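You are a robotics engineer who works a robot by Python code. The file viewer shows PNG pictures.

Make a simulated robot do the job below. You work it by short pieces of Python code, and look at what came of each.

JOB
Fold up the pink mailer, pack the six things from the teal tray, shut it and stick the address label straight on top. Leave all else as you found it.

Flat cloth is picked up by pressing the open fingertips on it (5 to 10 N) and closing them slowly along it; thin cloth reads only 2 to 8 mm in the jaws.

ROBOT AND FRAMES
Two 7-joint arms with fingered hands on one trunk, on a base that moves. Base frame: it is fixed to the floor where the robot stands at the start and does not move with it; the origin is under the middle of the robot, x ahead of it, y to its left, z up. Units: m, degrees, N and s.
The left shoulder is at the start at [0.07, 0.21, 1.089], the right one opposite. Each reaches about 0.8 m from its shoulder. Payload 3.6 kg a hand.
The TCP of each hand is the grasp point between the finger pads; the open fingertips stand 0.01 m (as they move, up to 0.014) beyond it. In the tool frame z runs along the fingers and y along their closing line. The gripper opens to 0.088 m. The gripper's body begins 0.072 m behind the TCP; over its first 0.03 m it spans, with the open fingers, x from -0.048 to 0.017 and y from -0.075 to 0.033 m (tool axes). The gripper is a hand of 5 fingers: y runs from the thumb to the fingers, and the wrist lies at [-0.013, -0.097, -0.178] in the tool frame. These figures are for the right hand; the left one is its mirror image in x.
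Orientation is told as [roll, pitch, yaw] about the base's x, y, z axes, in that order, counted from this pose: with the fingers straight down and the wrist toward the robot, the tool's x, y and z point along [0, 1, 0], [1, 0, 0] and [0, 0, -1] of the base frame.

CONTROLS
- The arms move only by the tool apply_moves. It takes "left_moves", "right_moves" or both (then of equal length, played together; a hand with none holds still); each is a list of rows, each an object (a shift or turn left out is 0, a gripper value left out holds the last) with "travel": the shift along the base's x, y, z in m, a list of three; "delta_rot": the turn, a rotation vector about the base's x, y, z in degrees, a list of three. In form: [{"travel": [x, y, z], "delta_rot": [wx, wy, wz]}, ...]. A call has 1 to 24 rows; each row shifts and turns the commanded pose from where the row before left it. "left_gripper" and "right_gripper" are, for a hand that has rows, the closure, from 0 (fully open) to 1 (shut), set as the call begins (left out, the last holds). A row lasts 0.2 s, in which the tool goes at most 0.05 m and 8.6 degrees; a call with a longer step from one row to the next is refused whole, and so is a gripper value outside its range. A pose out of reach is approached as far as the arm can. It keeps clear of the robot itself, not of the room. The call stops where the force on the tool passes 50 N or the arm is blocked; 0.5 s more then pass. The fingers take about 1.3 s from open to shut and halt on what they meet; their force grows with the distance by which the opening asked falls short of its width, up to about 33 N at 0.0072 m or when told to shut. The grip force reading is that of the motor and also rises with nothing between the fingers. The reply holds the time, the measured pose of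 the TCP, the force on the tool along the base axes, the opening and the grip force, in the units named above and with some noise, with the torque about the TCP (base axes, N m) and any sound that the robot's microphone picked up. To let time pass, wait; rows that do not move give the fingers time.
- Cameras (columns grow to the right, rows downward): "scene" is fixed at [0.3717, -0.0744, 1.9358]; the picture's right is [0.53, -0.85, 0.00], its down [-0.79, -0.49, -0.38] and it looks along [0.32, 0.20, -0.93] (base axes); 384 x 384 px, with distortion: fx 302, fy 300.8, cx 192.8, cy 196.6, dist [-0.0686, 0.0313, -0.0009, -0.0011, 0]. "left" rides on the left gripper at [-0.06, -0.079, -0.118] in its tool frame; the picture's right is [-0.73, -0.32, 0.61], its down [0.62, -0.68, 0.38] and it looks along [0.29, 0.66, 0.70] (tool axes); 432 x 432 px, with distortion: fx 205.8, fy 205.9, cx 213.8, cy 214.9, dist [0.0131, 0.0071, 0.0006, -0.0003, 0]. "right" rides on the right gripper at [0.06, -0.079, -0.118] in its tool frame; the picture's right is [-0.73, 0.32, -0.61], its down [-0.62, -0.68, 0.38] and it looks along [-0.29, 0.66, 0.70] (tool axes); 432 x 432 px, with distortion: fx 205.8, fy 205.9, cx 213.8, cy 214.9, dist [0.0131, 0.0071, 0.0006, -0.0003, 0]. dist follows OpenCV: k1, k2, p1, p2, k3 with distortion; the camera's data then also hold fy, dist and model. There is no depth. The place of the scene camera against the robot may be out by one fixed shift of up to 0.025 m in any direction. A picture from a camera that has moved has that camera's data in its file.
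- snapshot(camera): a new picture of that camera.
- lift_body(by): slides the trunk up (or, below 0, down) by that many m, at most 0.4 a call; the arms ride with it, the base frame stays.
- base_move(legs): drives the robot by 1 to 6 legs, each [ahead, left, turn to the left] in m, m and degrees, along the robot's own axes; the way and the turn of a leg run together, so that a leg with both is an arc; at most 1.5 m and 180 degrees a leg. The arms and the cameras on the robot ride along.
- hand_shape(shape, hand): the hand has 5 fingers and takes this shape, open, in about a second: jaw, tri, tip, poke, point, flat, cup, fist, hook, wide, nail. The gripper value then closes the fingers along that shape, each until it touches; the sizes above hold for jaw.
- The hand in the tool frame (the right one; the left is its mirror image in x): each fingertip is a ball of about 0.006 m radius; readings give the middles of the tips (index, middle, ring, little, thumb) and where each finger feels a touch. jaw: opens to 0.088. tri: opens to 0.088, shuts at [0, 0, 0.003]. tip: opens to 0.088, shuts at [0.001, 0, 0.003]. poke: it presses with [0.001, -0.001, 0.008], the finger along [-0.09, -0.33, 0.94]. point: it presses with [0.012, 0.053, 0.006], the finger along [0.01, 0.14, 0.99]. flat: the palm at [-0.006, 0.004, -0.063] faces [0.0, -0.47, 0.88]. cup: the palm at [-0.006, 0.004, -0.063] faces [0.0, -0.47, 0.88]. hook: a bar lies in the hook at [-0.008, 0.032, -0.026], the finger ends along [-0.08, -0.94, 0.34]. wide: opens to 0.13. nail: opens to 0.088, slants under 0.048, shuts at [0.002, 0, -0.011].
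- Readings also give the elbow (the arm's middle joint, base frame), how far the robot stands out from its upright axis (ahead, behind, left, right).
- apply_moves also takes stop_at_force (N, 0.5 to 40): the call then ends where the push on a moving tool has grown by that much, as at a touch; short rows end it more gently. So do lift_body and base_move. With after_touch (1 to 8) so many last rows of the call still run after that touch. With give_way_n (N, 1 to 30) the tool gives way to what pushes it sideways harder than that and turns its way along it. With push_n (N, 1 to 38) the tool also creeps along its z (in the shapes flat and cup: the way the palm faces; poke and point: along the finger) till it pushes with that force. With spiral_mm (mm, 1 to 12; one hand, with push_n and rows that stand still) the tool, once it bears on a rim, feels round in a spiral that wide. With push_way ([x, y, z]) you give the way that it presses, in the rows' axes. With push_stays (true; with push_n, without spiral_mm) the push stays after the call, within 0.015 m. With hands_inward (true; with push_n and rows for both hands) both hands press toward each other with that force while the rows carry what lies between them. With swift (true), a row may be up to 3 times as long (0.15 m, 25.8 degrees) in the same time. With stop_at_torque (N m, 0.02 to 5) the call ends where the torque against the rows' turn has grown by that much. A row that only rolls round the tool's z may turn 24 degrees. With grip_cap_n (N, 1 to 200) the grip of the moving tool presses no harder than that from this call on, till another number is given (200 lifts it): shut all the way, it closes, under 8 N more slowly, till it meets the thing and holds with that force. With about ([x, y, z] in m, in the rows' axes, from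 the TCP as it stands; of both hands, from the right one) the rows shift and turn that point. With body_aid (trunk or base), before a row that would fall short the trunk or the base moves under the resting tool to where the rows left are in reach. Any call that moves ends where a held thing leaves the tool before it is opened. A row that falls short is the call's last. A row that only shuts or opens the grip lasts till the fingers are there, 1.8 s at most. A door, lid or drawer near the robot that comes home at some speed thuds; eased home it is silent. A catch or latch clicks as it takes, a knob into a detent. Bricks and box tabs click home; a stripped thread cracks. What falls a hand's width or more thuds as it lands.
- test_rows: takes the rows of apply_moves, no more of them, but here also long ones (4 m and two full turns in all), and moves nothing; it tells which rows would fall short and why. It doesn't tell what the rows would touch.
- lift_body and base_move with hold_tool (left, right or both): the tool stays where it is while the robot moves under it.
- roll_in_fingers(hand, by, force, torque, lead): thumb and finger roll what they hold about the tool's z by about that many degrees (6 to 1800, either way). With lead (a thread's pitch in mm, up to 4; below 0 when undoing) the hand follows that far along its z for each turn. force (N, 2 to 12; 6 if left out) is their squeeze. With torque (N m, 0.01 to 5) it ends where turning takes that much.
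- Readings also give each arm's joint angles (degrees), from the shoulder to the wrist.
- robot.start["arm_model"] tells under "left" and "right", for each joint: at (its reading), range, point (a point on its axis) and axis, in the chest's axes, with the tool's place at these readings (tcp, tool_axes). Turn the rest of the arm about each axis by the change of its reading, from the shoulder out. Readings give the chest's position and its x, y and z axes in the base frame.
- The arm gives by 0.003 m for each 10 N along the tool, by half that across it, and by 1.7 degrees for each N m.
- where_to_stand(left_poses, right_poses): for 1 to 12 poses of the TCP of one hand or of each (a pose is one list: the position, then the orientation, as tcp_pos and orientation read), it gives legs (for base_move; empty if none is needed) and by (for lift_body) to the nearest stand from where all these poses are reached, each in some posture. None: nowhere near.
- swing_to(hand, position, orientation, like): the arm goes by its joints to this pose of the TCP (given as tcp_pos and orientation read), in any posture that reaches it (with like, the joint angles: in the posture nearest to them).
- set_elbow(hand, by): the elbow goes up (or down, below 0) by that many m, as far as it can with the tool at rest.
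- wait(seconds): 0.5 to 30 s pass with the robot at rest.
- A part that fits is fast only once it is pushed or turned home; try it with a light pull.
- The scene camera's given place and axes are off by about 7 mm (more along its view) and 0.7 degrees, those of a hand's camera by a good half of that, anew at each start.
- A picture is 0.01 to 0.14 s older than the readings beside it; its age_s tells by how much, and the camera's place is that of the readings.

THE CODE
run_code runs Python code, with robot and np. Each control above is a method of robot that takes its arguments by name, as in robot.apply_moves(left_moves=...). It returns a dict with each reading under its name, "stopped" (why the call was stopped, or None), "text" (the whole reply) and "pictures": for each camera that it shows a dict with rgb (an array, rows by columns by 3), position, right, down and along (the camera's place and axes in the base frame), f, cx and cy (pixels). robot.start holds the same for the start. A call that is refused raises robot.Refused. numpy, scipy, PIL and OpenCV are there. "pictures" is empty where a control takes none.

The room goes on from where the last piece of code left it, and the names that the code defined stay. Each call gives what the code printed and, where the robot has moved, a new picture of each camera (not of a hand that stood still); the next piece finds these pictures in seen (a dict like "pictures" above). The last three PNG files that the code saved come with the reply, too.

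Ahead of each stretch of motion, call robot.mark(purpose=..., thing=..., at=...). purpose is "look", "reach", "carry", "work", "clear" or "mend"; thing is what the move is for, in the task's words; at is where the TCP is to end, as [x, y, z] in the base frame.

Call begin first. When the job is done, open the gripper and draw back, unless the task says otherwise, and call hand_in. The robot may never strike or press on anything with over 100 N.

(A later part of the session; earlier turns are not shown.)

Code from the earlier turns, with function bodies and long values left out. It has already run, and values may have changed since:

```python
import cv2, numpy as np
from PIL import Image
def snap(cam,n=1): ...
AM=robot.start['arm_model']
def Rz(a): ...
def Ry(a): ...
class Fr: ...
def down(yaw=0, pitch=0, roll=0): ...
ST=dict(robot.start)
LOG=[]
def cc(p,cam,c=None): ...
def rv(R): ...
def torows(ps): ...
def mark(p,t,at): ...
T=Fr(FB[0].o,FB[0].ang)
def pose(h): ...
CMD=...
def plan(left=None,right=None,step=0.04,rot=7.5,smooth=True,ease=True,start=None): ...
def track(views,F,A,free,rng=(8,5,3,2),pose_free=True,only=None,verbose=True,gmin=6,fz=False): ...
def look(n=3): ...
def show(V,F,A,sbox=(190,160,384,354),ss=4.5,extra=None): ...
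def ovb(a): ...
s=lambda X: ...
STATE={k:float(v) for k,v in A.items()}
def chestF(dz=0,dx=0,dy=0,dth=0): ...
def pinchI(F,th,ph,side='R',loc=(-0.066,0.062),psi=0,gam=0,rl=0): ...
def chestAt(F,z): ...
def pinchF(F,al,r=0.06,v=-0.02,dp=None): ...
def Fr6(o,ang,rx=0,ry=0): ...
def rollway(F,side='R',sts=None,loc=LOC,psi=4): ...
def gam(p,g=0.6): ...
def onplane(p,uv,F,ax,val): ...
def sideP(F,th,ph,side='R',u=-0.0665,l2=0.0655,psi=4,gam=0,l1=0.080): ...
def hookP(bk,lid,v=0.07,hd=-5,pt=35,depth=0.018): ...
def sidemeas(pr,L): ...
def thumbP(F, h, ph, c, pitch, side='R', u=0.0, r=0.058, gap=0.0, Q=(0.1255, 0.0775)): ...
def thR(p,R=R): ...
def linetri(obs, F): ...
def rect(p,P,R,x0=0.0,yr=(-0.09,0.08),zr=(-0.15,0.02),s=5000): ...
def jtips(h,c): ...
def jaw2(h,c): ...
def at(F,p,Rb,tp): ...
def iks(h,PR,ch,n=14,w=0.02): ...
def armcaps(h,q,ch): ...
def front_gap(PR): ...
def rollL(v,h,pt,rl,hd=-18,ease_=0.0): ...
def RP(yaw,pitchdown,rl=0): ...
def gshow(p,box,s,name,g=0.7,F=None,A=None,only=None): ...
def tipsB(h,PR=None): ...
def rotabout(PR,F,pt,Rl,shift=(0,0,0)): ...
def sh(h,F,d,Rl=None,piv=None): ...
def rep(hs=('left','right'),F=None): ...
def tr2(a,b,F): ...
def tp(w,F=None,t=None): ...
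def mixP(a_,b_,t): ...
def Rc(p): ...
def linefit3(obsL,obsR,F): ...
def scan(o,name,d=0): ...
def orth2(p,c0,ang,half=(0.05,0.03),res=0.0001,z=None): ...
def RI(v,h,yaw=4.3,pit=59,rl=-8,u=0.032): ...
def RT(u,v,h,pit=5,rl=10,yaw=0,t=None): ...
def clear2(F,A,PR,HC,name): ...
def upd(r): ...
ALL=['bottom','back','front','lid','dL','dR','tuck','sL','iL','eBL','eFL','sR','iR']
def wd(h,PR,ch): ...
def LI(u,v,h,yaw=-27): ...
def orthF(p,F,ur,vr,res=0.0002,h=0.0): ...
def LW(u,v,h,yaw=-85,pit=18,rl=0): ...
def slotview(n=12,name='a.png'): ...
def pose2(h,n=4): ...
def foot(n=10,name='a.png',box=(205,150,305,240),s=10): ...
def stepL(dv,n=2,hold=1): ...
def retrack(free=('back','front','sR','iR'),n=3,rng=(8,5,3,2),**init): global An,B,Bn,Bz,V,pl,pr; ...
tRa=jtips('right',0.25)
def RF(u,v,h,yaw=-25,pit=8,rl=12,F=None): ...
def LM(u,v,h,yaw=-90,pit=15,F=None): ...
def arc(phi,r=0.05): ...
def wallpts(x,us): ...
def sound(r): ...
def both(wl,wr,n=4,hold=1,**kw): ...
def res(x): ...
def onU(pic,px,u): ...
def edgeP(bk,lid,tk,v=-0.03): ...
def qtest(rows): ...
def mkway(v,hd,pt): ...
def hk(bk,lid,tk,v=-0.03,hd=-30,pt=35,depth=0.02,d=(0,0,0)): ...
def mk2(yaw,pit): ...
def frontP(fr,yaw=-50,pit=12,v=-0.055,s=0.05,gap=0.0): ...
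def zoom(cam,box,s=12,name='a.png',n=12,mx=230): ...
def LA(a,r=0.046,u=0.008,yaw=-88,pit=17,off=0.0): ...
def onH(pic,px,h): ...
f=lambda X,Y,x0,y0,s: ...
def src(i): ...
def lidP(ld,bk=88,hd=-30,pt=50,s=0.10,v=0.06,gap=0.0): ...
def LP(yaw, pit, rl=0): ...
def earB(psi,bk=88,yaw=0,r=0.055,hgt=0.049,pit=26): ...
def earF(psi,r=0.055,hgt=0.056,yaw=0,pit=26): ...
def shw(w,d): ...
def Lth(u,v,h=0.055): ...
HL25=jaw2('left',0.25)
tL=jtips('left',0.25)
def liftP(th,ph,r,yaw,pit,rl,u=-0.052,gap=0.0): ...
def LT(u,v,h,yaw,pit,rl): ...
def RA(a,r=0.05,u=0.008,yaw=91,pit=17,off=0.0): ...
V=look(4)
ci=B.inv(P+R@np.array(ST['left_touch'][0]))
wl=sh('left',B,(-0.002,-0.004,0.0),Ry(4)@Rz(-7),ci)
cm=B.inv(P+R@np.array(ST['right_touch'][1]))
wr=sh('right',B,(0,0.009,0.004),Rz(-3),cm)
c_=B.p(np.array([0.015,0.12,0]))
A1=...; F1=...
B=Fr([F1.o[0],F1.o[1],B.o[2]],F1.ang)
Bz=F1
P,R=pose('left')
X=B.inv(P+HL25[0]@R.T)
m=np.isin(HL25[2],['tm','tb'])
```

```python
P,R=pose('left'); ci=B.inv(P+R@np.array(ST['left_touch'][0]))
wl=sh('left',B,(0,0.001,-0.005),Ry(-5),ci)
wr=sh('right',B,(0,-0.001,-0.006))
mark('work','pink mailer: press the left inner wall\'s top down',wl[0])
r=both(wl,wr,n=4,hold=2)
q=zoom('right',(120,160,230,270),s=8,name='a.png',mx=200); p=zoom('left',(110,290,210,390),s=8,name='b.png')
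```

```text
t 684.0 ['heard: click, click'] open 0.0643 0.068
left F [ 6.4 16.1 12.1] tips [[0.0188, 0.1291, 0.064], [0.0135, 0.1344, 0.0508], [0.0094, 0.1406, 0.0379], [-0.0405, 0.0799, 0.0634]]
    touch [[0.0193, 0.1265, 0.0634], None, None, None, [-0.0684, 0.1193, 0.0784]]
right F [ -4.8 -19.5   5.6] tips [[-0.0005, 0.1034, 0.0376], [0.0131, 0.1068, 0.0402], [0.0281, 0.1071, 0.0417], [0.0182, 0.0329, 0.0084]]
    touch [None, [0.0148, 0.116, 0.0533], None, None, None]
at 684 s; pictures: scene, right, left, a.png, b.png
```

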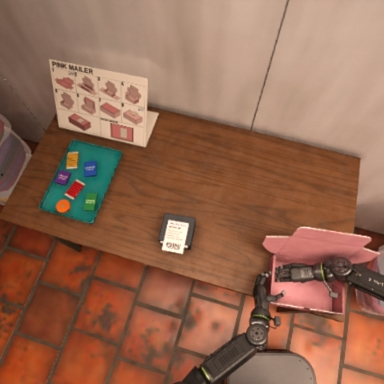

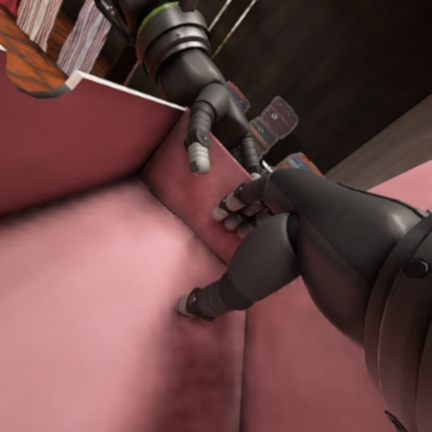

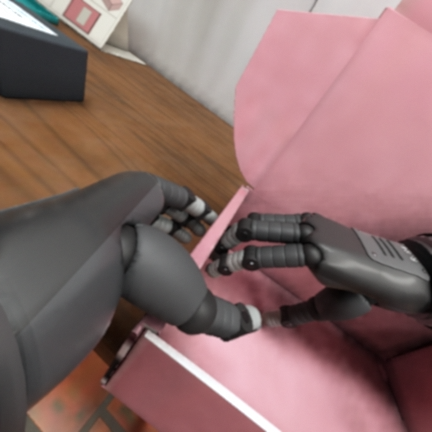

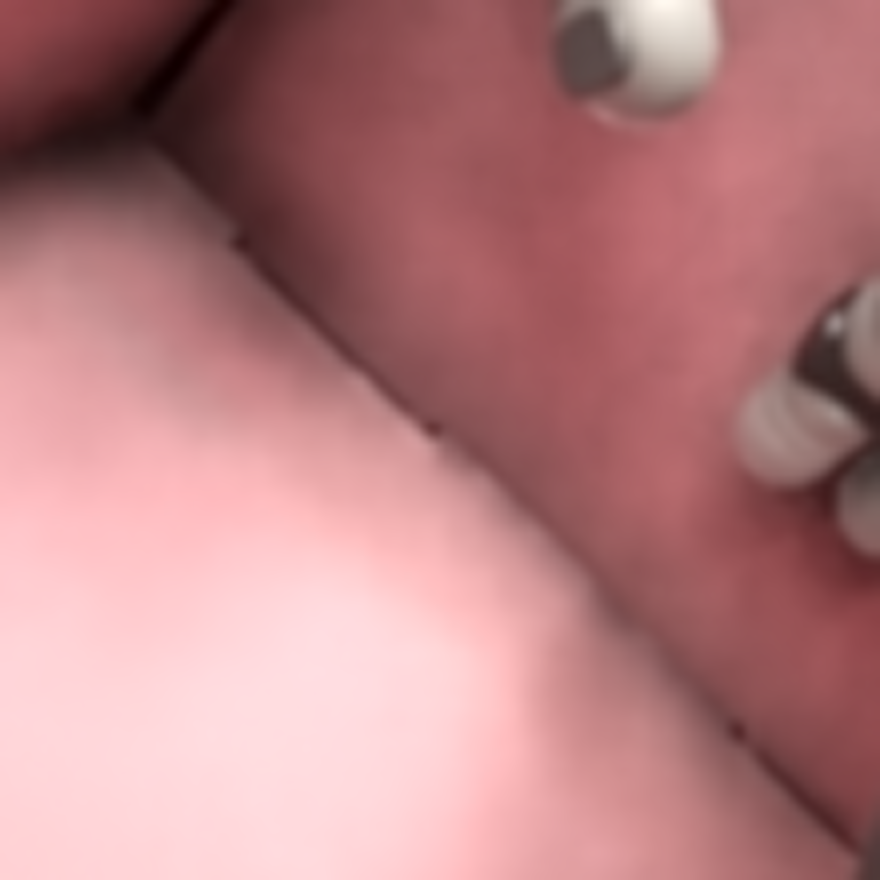

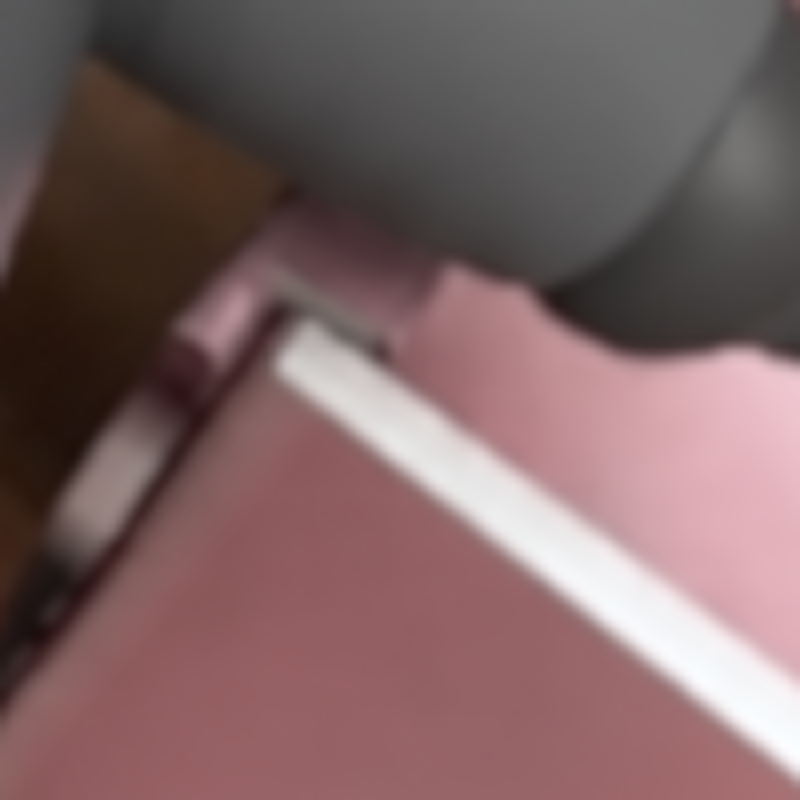

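```python
STATE.update(sL=90,iL=180,eBL=90,eFL=90)
def baseT():
    x,y,hd=ST['robot x, y, heading']; return Fr([x,y,T.o[2]],hd)
print('base in T',T.inv(baseT().o).round(3),baseT().ang-T.ang,'box rel',baseT().inv(B.o).round(3),B.ang-baseT().ang)
def virt(w,Fb):
    F0=baseT(); return (F0.p(Fb.inv(w[0])),F0.R@Fb.R.T@w[1])
def vtest(h,ws,Fb):
    ws=[virt(w,Fb) for w in ws]; rows=torows([CMD[h]]+ws)
    t=robot.test_rows(**{h+'_moves':rows})['text']; return t.split('\n')[0][:200]
Fp=Fr(T.p([-0.48,0.40,0]),T.ang)
Bt=Fr(T.p([0.02,0.20,0]),T.ang)
mid=(T.p([-0.08,0.62,0.2]),T.r(down(0,5)))
for nm,p_,hd in (('yellow',(0.08,0.965,0.015),20),('yellow',(0.08,0.965,0.015),-70),('orange',(-0.125,0.91,0.015),30),('green',(-0.08,0.81,0.015),-80),('green',(-0.08,0.81,0.015),10)):
    print(nm,hd,vtest('left',[mid,(T.p(np.array(p_)+[0,0,0.1]),T.r(down(hd))),(T.p(p_),T.r(down(hd)))],Fp))
for p_,hd in (((0,0.07),-90),((0,0.0),-90),((0,-0.07),-90),((0,-0.07),0),((0,0.0),0),((0,-0.07),-45)):
    print(p_,hd,vtest('left',[mid,(Bt.p(p_+(0.13,)),Bt.r(down(hd))),(Bt.p(p_+(0.015,)),Bt.r(down(hd)))],Fp))
ps=cc(snap('scene',3),'scene')
for z in (0.25,0.35): print(z,[baseT().inv(onplane(ps,px,Fr([0,0,0],0),2,z)).round(3)[:2] for px in ((280,350),(240,352),(305,358),(314,375))])
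```

```text
base in T [-0.655 -0.196  0.   ] 14.992238844438837 box rel [ 0.501 -0.005  0.   ] -8.047910265031923
yellow 20 left hand would fall short: row 1, 2, 3 (row 1: joint 3, 5 at its end (1 is at the shoulder); short by 0.142 m and 51.0 degrees; another posture of the arm reaches the last pose; with body_aid the rob
yellow -70 left hand would fall short: row 1, 2, 3 (row 1: joint 3, 5 at its end (1 is at the shoulder); short by 0.142 m and 51.0 degrees; no clear posture reaches the last pose from here; it does with the base
orange 30 left hand would fall short: row 1, 2, 3 (row 1: joint 3, 5 at its end (1 is at the shoulder); short by 0.142 m and 51.0 degrees; another posture of the arm reaches the last pose; with body_aid the rob
green -80 left hand would fall short: row 1, 2, 3 (row 1: joint 3, 5 at its end (1 is at the shoulder); short by 0.142 m and 51.0 degrees; another posture of the arm reaches the last pose; with body_aid the rob
green 10 left hand would fall short: row 1, 2, 3 (row 1: joint 3, 5 at its end (1 is at the shoulder); short by 0.142 m and 51.0 degrees; another posture of the arm reaches the last pose; with body_aid the rob
(0, 0.07) -90 left hand would fall short: row 1, 2, 3 (row 1: joint 3, 5 at its end (1 is at the shoulder); short by 0.142 m and 51.0 degrees; the last pose is in reach with the trunk moved by -0.3 m; with body_aid
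(0, 0.0) -90 left hand would fall short: row 1, 2, 3 (row 1: joint 3, 5 at its end (1 is at the shoulder); short by 0.142 m and 51.0 degrees; the last pose is in reach with the trunk moved by -0.3 m; with body_aid
(0, -0.07) -90 left hand would fall short: row 1, 2, 3 (row 1: joint 3, 5 at its end (1 is at the shoulder); short by 0.142 m and 51.0 degrees; no clear posture reaches the last pose from here; it does with the base
(0, -0.07) 0 left hand would fall short: row 1, 2, 3 (row 1: joint 3, 5 at its end (1 is at the shoulder); short by 0.142 m and 51.0 degrees; no clear posture reaches the last pose from here; it does with the base
(0, 0.0) 0 left hand would fall short: row 1, 2, 3 (row 1: joint 3, 5 at its end (1 is at the shoulder); short by 0.142 m and 51.0 degrees; the last pose is in reach with the trunk moved by -0.3 m; with body_aid
(0, -0.07) -45 left hand would fall short: row 1, 2, 3 (row 1: joint 3, 5 at its end (1 is at the shoulder); short by 0.142 m and 51.0 degrees; the last pose is in reach with the trunk moved by -0.3 m; with body_aid
0.25 [array([ 0.235, -0.052]), array([0.224, 0.151]), array([ 0.199, -0.175]), array([ 0.123, -0.213])]
0.35 [array([ 0.244, -0.026]), array([0.233, 0.165]), array([ 0.21 , -0.142]), array([ 0.138, -0.177])]
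at 684 s; pictures: scene
```

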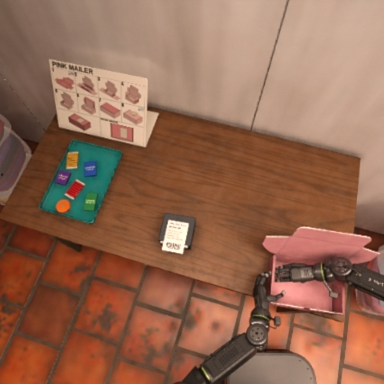

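```python
import inspect, linecache
V=look(4)
for (c,p),nm in zip(V,'abc'):
    im=p['rgb']; Image.fromarray(cv2.resize(im,None,fx=2.5 if c=='scene' else 2,fy=2.5 if c=='scene' else 2,interpolation=cv2.INTER_CUBIC)).save(nm+'.png')
print(STATE); print(T.o,T.ang,B.o,B.ang,Bz.o)
rep()
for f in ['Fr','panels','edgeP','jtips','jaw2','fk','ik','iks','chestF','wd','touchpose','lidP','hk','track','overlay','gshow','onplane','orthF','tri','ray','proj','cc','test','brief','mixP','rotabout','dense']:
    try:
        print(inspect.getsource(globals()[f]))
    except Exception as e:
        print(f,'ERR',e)
```

```text
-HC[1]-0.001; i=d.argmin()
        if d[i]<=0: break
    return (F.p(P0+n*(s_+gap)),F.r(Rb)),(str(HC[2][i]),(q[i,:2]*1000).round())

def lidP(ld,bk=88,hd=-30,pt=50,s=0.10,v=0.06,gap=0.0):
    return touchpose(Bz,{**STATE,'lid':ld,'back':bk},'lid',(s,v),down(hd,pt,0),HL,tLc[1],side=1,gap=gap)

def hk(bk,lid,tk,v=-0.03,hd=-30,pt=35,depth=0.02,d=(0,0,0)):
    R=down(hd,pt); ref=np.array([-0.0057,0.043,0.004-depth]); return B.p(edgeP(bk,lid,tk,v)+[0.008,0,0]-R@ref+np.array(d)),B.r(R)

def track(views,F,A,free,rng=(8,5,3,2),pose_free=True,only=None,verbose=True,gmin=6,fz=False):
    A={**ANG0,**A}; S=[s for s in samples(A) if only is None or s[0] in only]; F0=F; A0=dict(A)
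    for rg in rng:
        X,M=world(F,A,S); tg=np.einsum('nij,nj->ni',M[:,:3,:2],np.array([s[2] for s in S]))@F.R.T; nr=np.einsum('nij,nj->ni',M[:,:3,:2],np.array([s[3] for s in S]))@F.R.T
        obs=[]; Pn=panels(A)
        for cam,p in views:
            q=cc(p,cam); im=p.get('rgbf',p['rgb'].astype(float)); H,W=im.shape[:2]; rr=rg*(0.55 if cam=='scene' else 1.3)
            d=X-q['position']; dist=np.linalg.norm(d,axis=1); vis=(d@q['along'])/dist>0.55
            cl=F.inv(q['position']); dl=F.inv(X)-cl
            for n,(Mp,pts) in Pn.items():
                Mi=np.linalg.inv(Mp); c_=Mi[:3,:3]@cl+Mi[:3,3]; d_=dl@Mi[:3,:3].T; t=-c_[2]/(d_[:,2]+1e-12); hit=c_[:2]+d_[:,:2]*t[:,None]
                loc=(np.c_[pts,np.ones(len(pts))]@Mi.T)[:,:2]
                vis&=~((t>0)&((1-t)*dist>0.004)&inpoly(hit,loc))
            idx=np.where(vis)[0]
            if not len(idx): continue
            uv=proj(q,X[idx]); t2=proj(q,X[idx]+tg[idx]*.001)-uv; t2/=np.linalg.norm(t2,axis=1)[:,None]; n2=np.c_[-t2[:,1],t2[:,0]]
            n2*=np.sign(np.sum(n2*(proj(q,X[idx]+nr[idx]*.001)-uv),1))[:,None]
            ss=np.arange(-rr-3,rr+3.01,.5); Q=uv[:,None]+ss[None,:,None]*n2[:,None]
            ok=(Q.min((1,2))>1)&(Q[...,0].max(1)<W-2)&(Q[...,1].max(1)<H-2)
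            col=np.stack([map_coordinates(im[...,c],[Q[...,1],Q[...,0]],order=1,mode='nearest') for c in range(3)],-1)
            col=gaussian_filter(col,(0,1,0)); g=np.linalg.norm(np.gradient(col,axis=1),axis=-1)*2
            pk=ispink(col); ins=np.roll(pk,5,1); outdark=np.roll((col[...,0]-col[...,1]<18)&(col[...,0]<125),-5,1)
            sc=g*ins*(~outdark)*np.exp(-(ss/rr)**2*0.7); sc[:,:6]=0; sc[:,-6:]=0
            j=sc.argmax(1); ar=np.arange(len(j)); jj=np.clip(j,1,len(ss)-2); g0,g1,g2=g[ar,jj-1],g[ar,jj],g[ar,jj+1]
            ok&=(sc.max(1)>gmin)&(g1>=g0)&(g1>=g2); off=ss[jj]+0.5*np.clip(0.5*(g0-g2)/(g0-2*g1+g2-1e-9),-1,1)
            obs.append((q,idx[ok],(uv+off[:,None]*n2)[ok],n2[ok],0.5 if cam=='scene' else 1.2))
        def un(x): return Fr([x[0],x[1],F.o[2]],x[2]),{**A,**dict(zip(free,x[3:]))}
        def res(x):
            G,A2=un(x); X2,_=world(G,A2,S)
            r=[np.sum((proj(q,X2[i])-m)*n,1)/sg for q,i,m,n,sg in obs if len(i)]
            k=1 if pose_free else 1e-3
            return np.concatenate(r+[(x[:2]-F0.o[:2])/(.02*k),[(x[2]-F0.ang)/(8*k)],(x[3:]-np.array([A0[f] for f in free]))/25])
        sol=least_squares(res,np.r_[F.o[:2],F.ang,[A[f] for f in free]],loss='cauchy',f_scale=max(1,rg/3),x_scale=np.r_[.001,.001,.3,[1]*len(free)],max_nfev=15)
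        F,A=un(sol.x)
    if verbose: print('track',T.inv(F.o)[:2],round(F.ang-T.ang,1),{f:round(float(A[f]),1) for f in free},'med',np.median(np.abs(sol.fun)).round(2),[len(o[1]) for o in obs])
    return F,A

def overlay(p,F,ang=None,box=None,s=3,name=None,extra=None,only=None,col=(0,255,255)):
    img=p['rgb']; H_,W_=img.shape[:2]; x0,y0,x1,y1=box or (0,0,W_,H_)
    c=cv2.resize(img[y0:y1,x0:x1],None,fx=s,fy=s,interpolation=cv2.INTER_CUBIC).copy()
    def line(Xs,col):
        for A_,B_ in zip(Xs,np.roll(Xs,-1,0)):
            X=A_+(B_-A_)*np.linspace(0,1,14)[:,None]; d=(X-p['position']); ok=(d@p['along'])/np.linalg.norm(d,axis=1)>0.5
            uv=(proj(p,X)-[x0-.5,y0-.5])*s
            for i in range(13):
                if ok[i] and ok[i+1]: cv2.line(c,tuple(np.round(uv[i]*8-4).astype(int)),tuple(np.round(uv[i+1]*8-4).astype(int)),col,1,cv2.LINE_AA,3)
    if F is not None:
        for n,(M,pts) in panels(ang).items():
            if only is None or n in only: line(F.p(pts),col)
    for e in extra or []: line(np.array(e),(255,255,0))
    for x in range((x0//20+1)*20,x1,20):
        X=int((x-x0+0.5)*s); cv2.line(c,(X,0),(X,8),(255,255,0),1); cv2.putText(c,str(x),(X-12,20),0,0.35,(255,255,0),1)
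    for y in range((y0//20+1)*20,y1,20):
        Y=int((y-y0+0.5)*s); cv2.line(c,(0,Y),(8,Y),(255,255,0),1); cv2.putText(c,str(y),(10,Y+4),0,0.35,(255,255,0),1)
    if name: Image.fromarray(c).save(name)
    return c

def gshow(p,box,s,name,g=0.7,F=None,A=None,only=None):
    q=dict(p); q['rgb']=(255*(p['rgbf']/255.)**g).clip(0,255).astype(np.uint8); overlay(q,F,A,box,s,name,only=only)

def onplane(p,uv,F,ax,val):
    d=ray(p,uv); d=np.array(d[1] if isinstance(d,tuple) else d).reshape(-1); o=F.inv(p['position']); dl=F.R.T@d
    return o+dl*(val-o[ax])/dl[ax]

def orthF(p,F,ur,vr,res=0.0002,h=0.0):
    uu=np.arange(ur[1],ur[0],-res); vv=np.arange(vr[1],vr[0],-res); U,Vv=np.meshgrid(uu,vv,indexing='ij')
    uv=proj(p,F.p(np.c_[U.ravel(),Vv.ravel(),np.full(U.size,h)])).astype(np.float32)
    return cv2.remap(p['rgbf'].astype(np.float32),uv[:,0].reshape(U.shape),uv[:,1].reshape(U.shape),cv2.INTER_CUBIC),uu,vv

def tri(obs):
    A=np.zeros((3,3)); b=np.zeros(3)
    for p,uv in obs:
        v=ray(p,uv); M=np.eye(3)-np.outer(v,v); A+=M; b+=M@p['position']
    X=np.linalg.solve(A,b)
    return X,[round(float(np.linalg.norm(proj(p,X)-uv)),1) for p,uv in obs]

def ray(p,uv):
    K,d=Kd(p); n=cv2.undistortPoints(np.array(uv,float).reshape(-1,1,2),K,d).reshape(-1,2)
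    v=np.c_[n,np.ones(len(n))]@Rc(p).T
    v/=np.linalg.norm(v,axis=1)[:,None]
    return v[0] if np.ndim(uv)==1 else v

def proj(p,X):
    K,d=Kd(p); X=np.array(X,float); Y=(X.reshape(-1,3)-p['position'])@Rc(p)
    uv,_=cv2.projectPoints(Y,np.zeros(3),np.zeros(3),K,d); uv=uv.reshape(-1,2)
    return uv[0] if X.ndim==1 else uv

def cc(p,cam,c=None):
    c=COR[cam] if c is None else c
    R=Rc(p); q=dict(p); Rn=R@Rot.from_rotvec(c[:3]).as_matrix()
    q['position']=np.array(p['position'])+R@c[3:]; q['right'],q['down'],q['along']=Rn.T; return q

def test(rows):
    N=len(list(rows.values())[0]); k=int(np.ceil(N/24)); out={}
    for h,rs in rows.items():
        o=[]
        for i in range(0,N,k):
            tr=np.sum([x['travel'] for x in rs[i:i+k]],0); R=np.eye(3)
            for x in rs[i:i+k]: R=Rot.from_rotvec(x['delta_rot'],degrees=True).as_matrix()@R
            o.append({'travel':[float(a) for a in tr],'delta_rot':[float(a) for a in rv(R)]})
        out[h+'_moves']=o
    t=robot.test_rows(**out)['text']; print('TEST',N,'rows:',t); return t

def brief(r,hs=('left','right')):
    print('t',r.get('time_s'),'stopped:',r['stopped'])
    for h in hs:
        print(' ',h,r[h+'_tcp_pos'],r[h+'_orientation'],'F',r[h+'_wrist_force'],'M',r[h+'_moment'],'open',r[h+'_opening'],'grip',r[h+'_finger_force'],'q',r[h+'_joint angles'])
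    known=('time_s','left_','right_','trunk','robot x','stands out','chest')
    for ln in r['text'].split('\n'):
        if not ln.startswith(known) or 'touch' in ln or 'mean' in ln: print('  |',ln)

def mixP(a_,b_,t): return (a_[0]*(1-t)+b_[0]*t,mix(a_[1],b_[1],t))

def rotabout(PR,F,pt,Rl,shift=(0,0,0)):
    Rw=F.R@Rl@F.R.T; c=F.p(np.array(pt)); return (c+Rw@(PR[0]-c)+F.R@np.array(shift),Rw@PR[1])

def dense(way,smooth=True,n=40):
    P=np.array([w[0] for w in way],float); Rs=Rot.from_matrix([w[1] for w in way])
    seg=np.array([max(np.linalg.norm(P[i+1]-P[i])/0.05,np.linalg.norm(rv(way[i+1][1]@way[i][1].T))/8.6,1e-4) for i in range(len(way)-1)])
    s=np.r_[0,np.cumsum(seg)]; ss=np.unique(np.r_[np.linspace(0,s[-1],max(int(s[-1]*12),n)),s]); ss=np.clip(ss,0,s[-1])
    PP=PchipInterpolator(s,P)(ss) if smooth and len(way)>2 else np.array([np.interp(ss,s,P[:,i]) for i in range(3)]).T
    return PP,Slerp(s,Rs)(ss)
at 684 s; pictures: a.png, b.png, c.png
```

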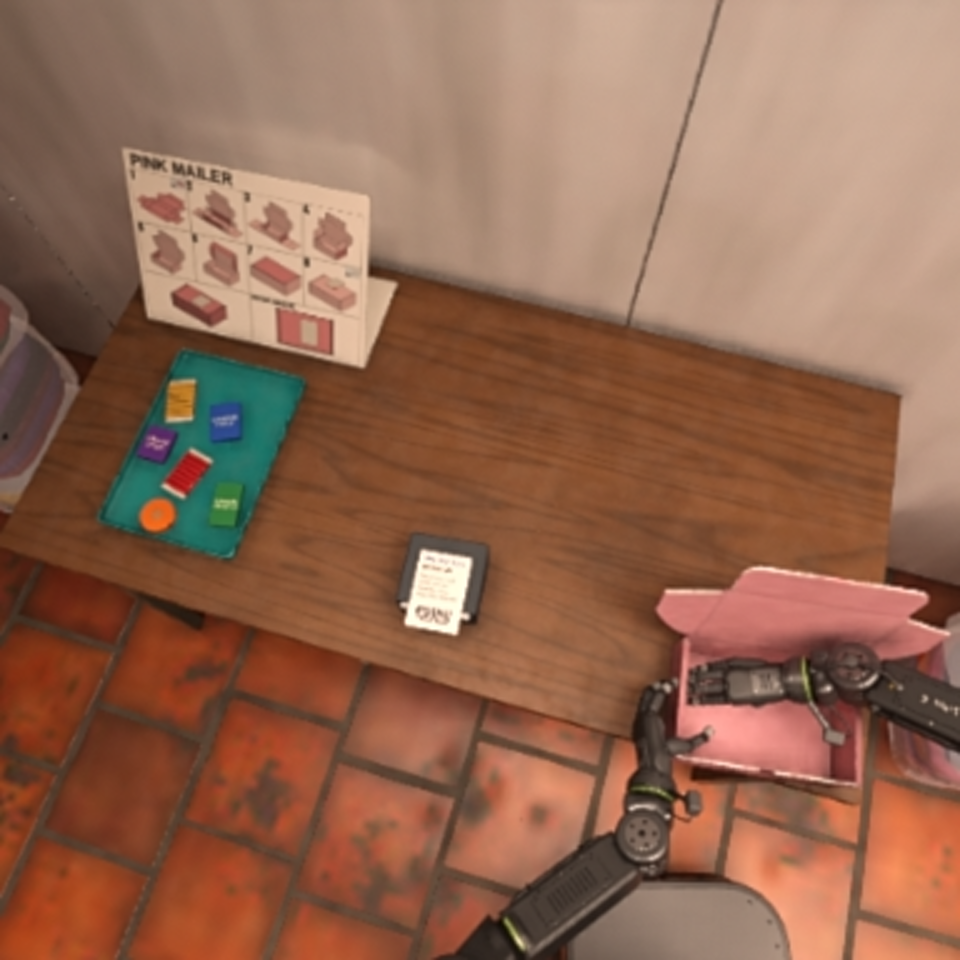

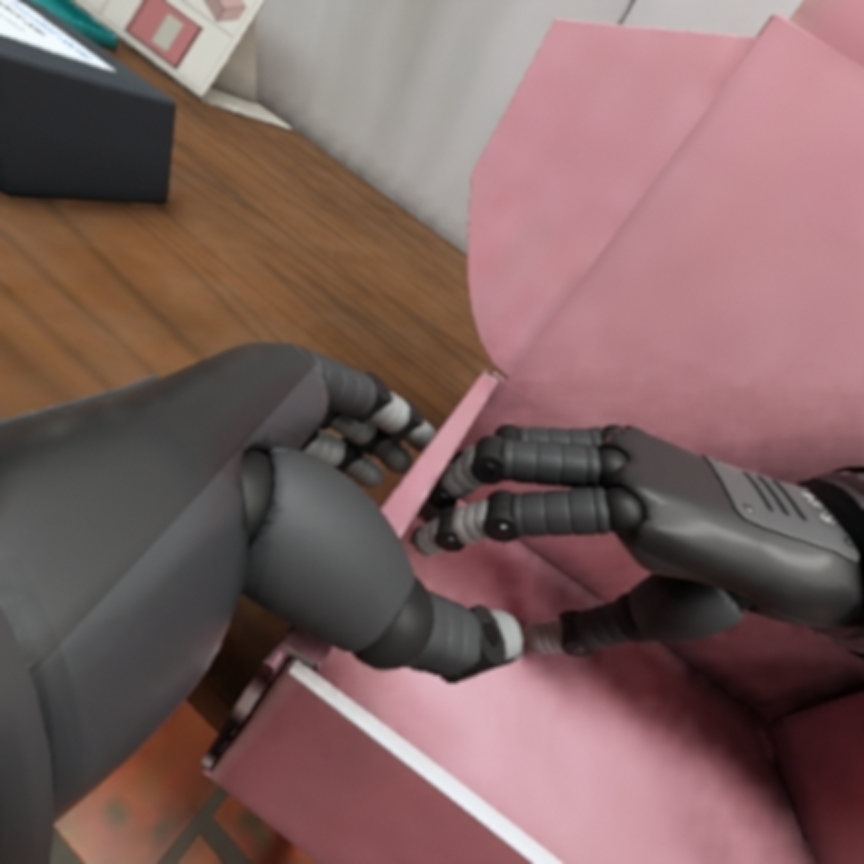

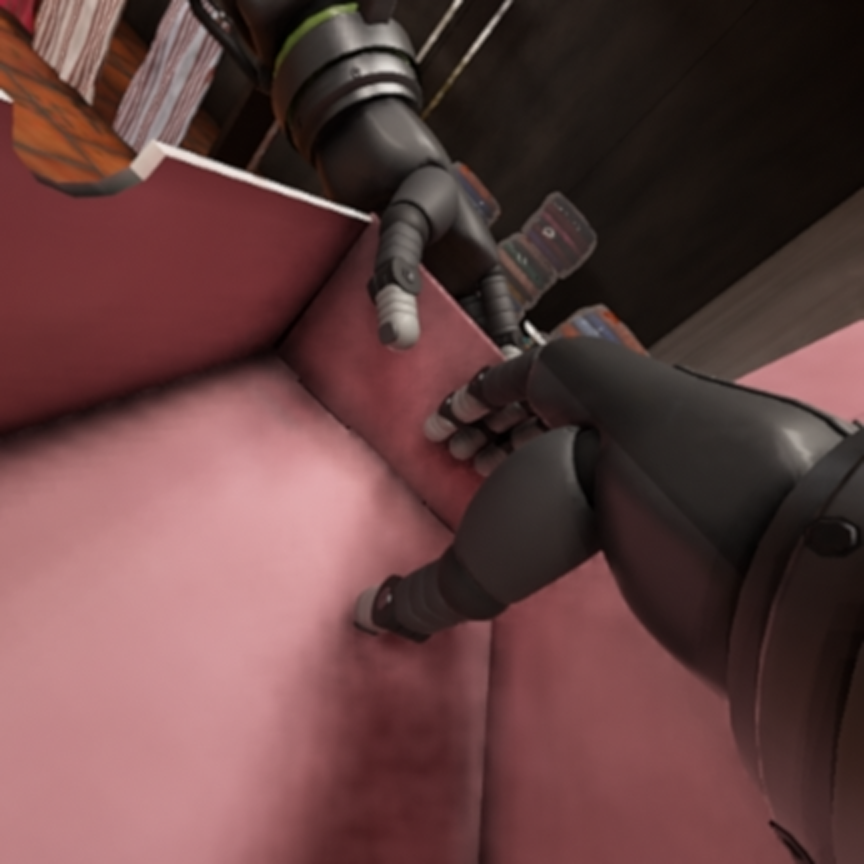

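```python
print(STATE); print(T.o,T.ang,B.o,B.ang,Bz.o)
rep()
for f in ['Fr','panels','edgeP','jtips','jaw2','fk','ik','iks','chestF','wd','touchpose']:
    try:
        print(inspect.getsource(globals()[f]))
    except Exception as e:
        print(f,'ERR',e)
print({k:ST[k] for k in ST if 'joint' in k or 'chest' in k or 'trunk' in k or 'elbow' in k or 'stands' in k})
```

```text
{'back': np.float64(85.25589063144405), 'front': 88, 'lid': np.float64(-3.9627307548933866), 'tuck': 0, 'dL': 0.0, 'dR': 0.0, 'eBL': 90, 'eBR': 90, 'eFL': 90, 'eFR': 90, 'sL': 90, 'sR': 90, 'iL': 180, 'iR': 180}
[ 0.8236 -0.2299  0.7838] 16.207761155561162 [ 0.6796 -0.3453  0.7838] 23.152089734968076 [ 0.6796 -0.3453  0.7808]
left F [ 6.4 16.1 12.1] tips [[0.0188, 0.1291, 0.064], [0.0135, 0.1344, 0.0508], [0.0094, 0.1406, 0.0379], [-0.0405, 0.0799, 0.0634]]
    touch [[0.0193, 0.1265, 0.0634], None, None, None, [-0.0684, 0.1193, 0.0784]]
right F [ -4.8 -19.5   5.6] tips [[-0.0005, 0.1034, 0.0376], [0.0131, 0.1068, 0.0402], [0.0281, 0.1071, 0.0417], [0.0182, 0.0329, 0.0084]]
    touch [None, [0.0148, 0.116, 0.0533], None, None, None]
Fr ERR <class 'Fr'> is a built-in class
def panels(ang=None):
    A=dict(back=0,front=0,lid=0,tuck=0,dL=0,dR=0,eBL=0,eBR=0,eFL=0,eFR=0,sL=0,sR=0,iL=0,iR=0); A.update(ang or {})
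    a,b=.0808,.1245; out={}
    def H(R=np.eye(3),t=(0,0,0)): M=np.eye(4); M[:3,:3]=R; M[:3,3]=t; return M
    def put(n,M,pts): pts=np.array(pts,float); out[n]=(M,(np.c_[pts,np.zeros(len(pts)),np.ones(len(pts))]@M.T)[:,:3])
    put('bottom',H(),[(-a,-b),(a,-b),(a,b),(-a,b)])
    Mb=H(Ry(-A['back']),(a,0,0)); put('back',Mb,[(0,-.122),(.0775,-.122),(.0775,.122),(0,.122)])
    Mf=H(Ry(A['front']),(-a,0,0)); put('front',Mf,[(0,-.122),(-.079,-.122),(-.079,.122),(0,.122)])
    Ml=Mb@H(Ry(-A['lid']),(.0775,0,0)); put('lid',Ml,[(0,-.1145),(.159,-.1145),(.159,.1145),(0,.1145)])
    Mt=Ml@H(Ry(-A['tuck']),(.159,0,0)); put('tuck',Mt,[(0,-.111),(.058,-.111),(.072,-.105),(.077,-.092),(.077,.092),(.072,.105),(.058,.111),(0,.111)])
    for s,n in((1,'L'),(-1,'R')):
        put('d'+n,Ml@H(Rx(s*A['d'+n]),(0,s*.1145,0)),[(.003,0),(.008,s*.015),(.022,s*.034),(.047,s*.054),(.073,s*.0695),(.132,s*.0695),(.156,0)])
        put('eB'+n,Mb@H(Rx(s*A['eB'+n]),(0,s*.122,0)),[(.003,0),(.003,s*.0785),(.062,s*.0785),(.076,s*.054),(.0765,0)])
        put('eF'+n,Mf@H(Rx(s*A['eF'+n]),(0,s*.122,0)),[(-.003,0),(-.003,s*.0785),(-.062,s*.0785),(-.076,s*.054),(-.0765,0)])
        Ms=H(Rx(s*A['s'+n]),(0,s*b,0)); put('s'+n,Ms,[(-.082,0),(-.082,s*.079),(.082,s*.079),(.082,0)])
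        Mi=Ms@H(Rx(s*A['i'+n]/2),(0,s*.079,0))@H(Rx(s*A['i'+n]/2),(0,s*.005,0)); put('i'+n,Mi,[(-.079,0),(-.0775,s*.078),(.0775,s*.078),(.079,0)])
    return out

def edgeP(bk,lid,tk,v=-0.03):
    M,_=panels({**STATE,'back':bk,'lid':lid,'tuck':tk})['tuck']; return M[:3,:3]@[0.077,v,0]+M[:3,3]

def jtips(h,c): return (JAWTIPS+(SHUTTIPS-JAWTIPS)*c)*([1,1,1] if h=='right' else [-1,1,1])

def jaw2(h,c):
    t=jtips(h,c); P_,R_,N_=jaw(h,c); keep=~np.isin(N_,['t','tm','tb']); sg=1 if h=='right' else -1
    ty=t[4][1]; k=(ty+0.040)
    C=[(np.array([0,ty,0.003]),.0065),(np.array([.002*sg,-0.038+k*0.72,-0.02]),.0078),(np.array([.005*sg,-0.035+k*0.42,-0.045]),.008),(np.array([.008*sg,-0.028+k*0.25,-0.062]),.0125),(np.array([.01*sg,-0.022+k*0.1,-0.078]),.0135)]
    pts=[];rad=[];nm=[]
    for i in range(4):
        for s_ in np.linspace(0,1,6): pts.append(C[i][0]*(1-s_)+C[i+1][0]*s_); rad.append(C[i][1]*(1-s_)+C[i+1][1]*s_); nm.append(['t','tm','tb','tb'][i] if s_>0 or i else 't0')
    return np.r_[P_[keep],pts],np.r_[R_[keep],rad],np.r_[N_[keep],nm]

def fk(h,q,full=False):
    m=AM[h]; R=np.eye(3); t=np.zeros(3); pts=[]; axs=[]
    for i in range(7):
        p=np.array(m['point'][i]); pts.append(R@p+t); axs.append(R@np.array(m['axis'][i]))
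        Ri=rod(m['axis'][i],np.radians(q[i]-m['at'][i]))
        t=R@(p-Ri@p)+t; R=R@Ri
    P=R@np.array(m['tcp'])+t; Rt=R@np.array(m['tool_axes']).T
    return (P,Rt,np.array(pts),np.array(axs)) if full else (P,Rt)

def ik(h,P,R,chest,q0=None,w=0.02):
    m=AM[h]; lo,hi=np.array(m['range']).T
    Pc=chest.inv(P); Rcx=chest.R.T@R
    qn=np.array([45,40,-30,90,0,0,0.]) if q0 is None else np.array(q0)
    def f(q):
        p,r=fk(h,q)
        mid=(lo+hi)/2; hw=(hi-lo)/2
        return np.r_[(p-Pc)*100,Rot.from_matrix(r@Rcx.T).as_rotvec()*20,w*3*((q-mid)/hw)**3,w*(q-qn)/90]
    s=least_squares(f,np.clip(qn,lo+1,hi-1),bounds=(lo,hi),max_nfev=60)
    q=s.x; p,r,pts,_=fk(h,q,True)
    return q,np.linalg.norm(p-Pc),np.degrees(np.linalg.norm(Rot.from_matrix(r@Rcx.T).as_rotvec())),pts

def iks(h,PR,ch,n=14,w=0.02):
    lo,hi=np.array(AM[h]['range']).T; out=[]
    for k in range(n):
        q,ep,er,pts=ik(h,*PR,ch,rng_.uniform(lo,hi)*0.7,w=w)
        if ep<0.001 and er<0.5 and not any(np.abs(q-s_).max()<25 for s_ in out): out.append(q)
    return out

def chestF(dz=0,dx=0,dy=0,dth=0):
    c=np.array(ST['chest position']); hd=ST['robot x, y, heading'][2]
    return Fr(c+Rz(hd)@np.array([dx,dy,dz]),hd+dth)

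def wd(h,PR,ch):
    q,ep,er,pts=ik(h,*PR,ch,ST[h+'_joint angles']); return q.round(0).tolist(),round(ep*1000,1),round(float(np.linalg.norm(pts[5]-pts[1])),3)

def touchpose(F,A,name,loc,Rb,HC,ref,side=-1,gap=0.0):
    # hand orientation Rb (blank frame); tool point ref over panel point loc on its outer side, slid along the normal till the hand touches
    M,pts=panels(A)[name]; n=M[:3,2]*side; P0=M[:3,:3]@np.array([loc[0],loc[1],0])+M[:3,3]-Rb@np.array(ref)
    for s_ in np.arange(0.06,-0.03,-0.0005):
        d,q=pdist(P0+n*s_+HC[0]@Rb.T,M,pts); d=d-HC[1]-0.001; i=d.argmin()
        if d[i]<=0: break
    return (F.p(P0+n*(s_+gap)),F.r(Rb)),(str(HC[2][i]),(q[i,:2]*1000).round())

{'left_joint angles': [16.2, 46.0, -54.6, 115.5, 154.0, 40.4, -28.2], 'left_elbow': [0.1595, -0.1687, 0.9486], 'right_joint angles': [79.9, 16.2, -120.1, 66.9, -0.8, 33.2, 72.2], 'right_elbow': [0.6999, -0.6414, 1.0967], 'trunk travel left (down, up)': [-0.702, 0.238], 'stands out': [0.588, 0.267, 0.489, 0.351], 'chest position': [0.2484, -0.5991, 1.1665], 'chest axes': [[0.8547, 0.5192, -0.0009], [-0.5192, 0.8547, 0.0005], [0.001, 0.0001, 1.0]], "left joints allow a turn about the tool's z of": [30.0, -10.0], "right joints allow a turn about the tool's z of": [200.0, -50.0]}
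at 684 s; pictures: none, as the robot has not moved
```

```python
print(AM['left']['range'], AM['left']['point'][0:2])
for h in ('left','right'):
    P,R=pose2(h); print(h,B.R.T@(P-CMD[h][0])*1000, rv(B.R.T@R@CMD[h][1].T@B.R), B.inv(P))
F0=baseT()
park=(F0.p([0.37,0.36,0.22]),F0.r(down(10,0)))
ch=chestF()
for q in iks('left',park,ch,30): print('park',q.round(0))
def chV(u,v,hd,z=1.1665): return Fr(np.r_[T.p([u,v,0])[:2],z],T.ang+hd)
for hd in (0,-15):
  chv=chV(-0.48,0.40,hd)
  for nm,p,y in [('yel',(0.08,0.965,0.015),10),('yel',(0.08,0.965,0.015),100),('yel',(0.08,0.965,0.015),-80),('grn',(-0.078,0.81,0.015),-80),('grn',(-0.078,0.81,0.015),100),('box',(0.02,0.15,0.03),-90),('box',(0.02,0.15,0.03),0),('box',(0.02,0.26,0.03),-90),('box',(0.02,0.26,0.03),0)]:
    w=(T.p(p),T.r(down(y,0)))
    print(hd,nm,y,[q.round(0).astype(int).tolist() for q in iks('left',w,chv,10)])
```

```text
[[-66.0, 170.0], [-23.0, 147.0], [-147.0, 147.0], [2.0, 144.0], [-164.0, 164.0], [-81.0, 81.0], [-172.0, 172.0]] [[0.0674, 0.1425, 0.0003], [0.0674, 0.2104, 0.0003]]
left [1.3339 3.9301 3.9891] [0.0763 0.387  0.3965] [-0.0133  0.1078  0.0616]
right [ 0.2682 -2.2828  2.6948] [ 1.1562 -0.3691  0.6967] [0.012  0.0674 0.0266]
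park [ 29. 114. -37. 142.  64. -49.  66.]
park [ 142.  -15.  131.  142.  -64.  -51. -123.]
park [-45.  74.  54. 142.  62. -79.  49.]
park [  35.  111.  -41.  142. -116.   53. -117.]
0 yel 10 [[52, 63, -68, 53, 87, -34, -4], [40, 59, -42, 53, 74, -41, -7], [86, 61, -131, 53, -49, 18, 163], [68, 13, 97, 53, -37, -61, -73]]
0 yel 100 [[65, 11, 78, 32, -98, -61, 70], [74, 41, -107, 32, -113, 70, -75], [76, 12, 114, 32, 40, 52, -104], [66, 10, 80, 32, 79, 60, -110], [54, 19, 29, 32, -49, -75, 74], [67, 41, -84, 32, 50, -75, 102]]
0 yel -80 []
0 grn -80 [[55, 79, -84, 84, -51, 58, 84], [36, 77, -61, 84, 123, -61, -94], [103, 20, 145, 84, 71, 71, 11], [21, 74, -40, 84, -64, 66, 89]]
0 grn 100 [[100, 57, -142, 107, 64, -81, 159], [97, -23, 137, 107, -125, -14, 54], [103, 55, -146, 107, -114, 79, -20]]
0 box -90 []
0 box 0 []
0 box -90 [[72, 2, -96, 63, -80, 45, 141], [66, 2, -85, 63, 89, -51, -39], [89, -5, -128, 63, -35, 28, 123], [57, 0, -70, 63, -105, 60, 140]]
0 box 0 [[24, -23, -40, 76, -26, -81, 42], [80, -8, -112, 76, 45, -71, 101]]
-15 yel 10 [[15, 38, 49, 62, 31, -69, -33], [-13, 68, 8, 62, 78, -39, -7], [-66, 112, -9, 62, -128, -16, -94], [21, 86, -56, 62, -68, 20, 169], [18, 86, -53, 62, 111, -21, -10], [84, 36, 128, 62, 122, 54, 83]]
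-15 yel 100 [[82, 68, -124, 54, -106, 65, -65], [70, 19, 104, 54, 70, 47, -125], [45, 22, 61, 54, -60, -72, 57], [46, 69, -64, 54, 49, -78, 108]]
-15 yel -80 []
-15 grn -80 [[-4, 102, -52, 89, -13, 46, 54], [30, 99, -79, 89, -26, 48, 63], [-49, 64, 34, 89, 111, -71, -93], [113, 45, 141, 89, 60, 64, 7], [-42, 115, -34, 89, -158, -47, -151]]
-15 grn 100 [[40, -22, 78, 116, -64, -68, 33], [-50, 115, -5, 116, 64, -68, 168], [99, -1, 138, 116, -63, -6, -13]]
-15 box -90 [[59, 3, -71, 60, 72, -55, -29], [64, 4, -79, 60, -101, 50, 153], [79, 3, -109, 60, -71, 33, 151]]
-15 box 0 [[77, -10, -109, 64, 47, -75, 103]]
-15 box -90 [[97, 14, -137, 83, -31, 14, 126], [59, 25, -76, 83, -102, 52, 155], [60, 25, -79, 83, 79, -50, -25]]
-15 box 0 [[87, 8, -119, 92, 47, -73, 116], [14, -23, -20, 92, -37, -81, 31]]
at 684 s; pictures: none, as the robot has not moved
```

```python
print(type(LOG),len(LOG))
seenp=[]
for r in LOG:
    try:
        x,y,hd=r['robot x, y, heading']; p=T.inv([x,y,T.o[2]])[:2].round(2).tolist()+[round(hd-T.ang)]
        if not seenp or seenp[-1]!=p: seenp.append(p)
    except Exception as e: pass
print(seenp)
print(robot.start['text'][:3000])
keys=sorted([k for k in linecache.cache if k.startswith('code')],key=lambda s:int(s[4:]) if s[4:].isdigit() else 0)
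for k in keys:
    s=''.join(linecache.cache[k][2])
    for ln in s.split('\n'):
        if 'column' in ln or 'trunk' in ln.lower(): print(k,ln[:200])
Image.fromarray(cv2.resize(robot.start['pictures']['scene']['rgb'],None,fx=2.5,fy=2.5,interpolation=cv2.INTER_CUBIC)).save('a.png')
```

```text
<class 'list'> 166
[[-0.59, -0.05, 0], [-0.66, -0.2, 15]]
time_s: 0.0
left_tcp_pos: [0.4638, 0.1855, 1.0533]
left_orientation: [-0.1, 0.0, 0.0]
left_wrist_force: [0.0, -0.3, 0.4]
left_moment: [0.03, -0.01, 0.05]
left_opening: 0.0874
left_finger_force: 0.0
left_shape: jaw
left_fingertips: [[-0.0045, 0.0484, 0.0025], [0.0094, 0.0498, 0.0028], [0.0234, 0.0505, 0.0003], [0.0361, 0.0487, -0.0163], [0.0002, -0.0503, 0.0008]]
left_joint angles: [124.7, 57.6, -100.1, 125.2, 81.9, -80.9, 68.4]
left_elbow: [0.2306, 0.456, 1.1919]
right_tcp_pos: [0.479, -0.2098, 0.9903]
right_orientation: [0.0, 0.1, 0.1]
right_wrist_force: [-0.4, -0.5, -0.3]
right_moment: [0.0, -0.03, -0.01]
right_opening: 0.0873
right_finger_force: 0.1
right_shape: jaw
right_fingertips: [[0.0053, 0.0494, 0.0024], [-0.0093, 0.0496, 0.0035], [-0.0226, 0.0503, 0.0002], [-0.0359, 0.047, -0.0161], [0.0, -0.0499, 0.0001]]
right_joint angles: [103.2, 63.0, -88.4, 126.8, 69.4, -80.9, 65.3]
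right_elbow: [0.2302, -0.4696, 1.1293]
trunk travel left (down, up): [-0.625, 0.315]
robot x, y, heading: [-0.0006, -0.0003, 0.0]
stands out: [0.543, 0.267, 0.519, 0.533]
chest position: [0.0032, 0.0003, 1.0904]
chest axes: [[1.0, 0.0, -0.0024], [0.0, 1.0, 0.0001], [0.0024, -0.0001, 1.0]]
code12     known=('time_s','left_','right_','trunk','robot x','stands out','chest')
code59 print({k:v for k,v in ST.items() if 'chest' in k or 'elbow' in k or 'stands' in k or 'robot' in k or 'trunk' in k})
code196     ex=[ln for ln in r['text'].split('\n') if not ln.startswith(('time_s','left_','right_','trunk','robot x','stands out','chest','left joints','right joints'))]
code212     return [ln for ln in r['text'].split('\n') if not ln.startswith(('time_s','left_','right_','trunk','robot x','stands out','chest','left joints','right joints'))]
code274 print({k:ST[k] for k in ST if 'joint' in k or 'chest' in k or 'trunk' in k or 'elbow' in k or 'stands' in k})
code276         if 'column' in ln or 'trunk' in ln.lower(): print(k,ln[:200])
at 684 s; pictures: a.png
```

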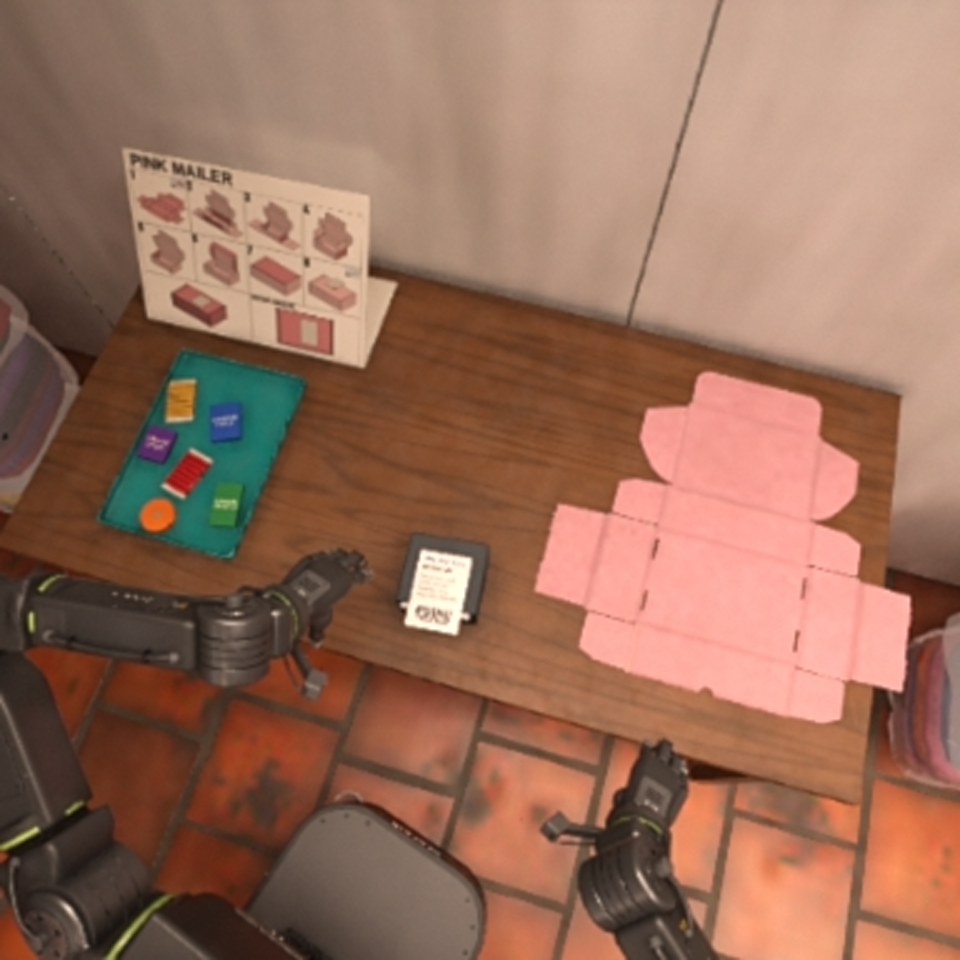

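```python
PL=pose2('left'); PR_=pose2('right')
Rl0=B.R.T@PL[1]; Rr0=B.R.T@PR_[1]
l1=shw(PL,(0,0.003,0.003)); l2=shw(PL,(0,0.02,0.035))
def Lway(pk,hd):
    park=(F0.p(pk),F0.r(down(hd,0)))
    m1=mixP(l2,park,0.3); m1=(m1[0]+[0,0,0.03],m1[1])
    return [l1,l2,m1,park]
r1=shw(PR_,(0,-0.004,0.002)); r2=shw(PR_,(0,-0.008,0.05))
r3=(B.p([0.0,0.112,0.100]),B.r(down(90,3))); r4=(B.p([0.0,0.1235,0.085]),B.r(down(90,0))); r5=(B.p([0.0,0.1235,0.056]),B.r(down(90,0)))
for pk,hd in [((0.47,0.38,0.2),30),((0.47,0.38,0.2),0),((0.45,0.42,0.2),20),((0.5,0.36,0.2),-20),((0.5,0.4,0.2),45)]:
    rows=plan(left=Lway(pk,hd)); print(pk,hd,len(rows['left']),qtest(rows))
rows=plan(right=[r1,r2,r3,r4,r5],step=0.015); print(len(rows['right']),qtest(rows))
Pp,Rr,Nn=jaw2('left',0.45); 
for n in np.unique(Nn): print(n,(Pp[Nn==n]-Rr[Nn==n][:,None]).min(0).round(3),(Pp[Nn==n]+Rr[Nn==n][:,None]).max(0).round(3))
```

```text
(0.47, 0.38, 0.2) 30 12 left hand would fall short: row 4, 5, 6, 7, 8, 9, 10, 11, 12 (row 4: joint 3, 5 at its end (1 is at the shoulder); short by 0.027 m and 6.0 degrees; another posture of th
(0.47, 0.38, 0.2) 0 13 left hand would fall short: row 5, 6, 7, 8, 9, 10, 11, 12, 13 (row 5: joint 3, 5 at its end (1 is at the shoulder); short by 0.027 m and 7.0 degrees; another posture of t
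(0.45, 0.42, 0.2) 20 12 left hand would fall short: row 4, 5, 6, 7, 8, 9, 10, 11, 12 (row 4: joint 3, 5 at its end (1 is at the shoulder); short by 0.019 m and 4.0 degrees; another posture of th
(0.5, 0.36, 0.2) -20 14 left hand would fall short: row 6, 7, 8, 9, 10, 11, 12, 13, 14 (row 6: joint 3, 5 at its end (1 is at the shoulder); short by 0.022 m and 8.0 degrees; another posture of 
(0.5, 0.4, 0.2) 45 12 left hand would fall short: row 4, 5, 6, 7, 8, 9, 10, 11, 12 (row 4: joint 3, 5 at its end (1 is at the shoulder); short by 0.035 m and 7.0 degrees; another posture of th
13 every row is in reach
cam [-0.082 -0.106 -0.157] [-0.003 -0.07  -0.11 ]
f0 [-0.013  0.024 -0.023] [0.001 0.043 0.008]
f0m [-0.017  0.029 -0.052] [ 0.001  0.046 -0.01 ]
f0p [-0.021  0.011 -0.088] [ 0.     0.047 -0.035]
f1 [ 0.002  0.024 -0.023] [0.015 0.046 0.009]
f1m [-0.     0.033 -0.053] [ 0.016  0.052 -0.01 ]
f1p [-0.003  0.012 -0.089] [ 0.016  0.053 -0.036]
f2 [ 0.017  0.024 -0.027] [0.029 0.044 0.006]
f2m [ 0.015  0.03  -0.056] [ 0.031  0.047 -0.013]
f2p [ 0.014  0.009 -0.093] [ 0.032  0.048 -0.039]
f3 [ 0.03   0.024 -0.039] [ 0.043  0.039 -0.007]
f3m [ 0.029  0.024 -0.068] [ 0.045  0.041 -0.026]
f3p [ 0.029  0.002 -0.102] [ 0.048  0.04  -0.051]
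flange [-0.018 -0.106 -0.179] [ 0.044 -0.031 -0.099]
palm [-0.024 -0.062 -0.13 ] [ 0.052  0.034 -0.066]
t [-0.01  -0.039 -0.028] [ 0.006 -0.023  0.005]
t0 [-0.006 -0.037 -0.003] [ 0.006 -0.024  0.01 ]
tb [-0.024 -0.039 -0.092] [ 0.005 -0.008 -0.037]
tm [-0.013 -0.039 -0.053] [ 0.006 -0.023 -0.012]
wrist [-0.029 -0.139 -0.22 ] [ 0.055 -0.048 -0.126]
at 684 s; pictures: scene
```

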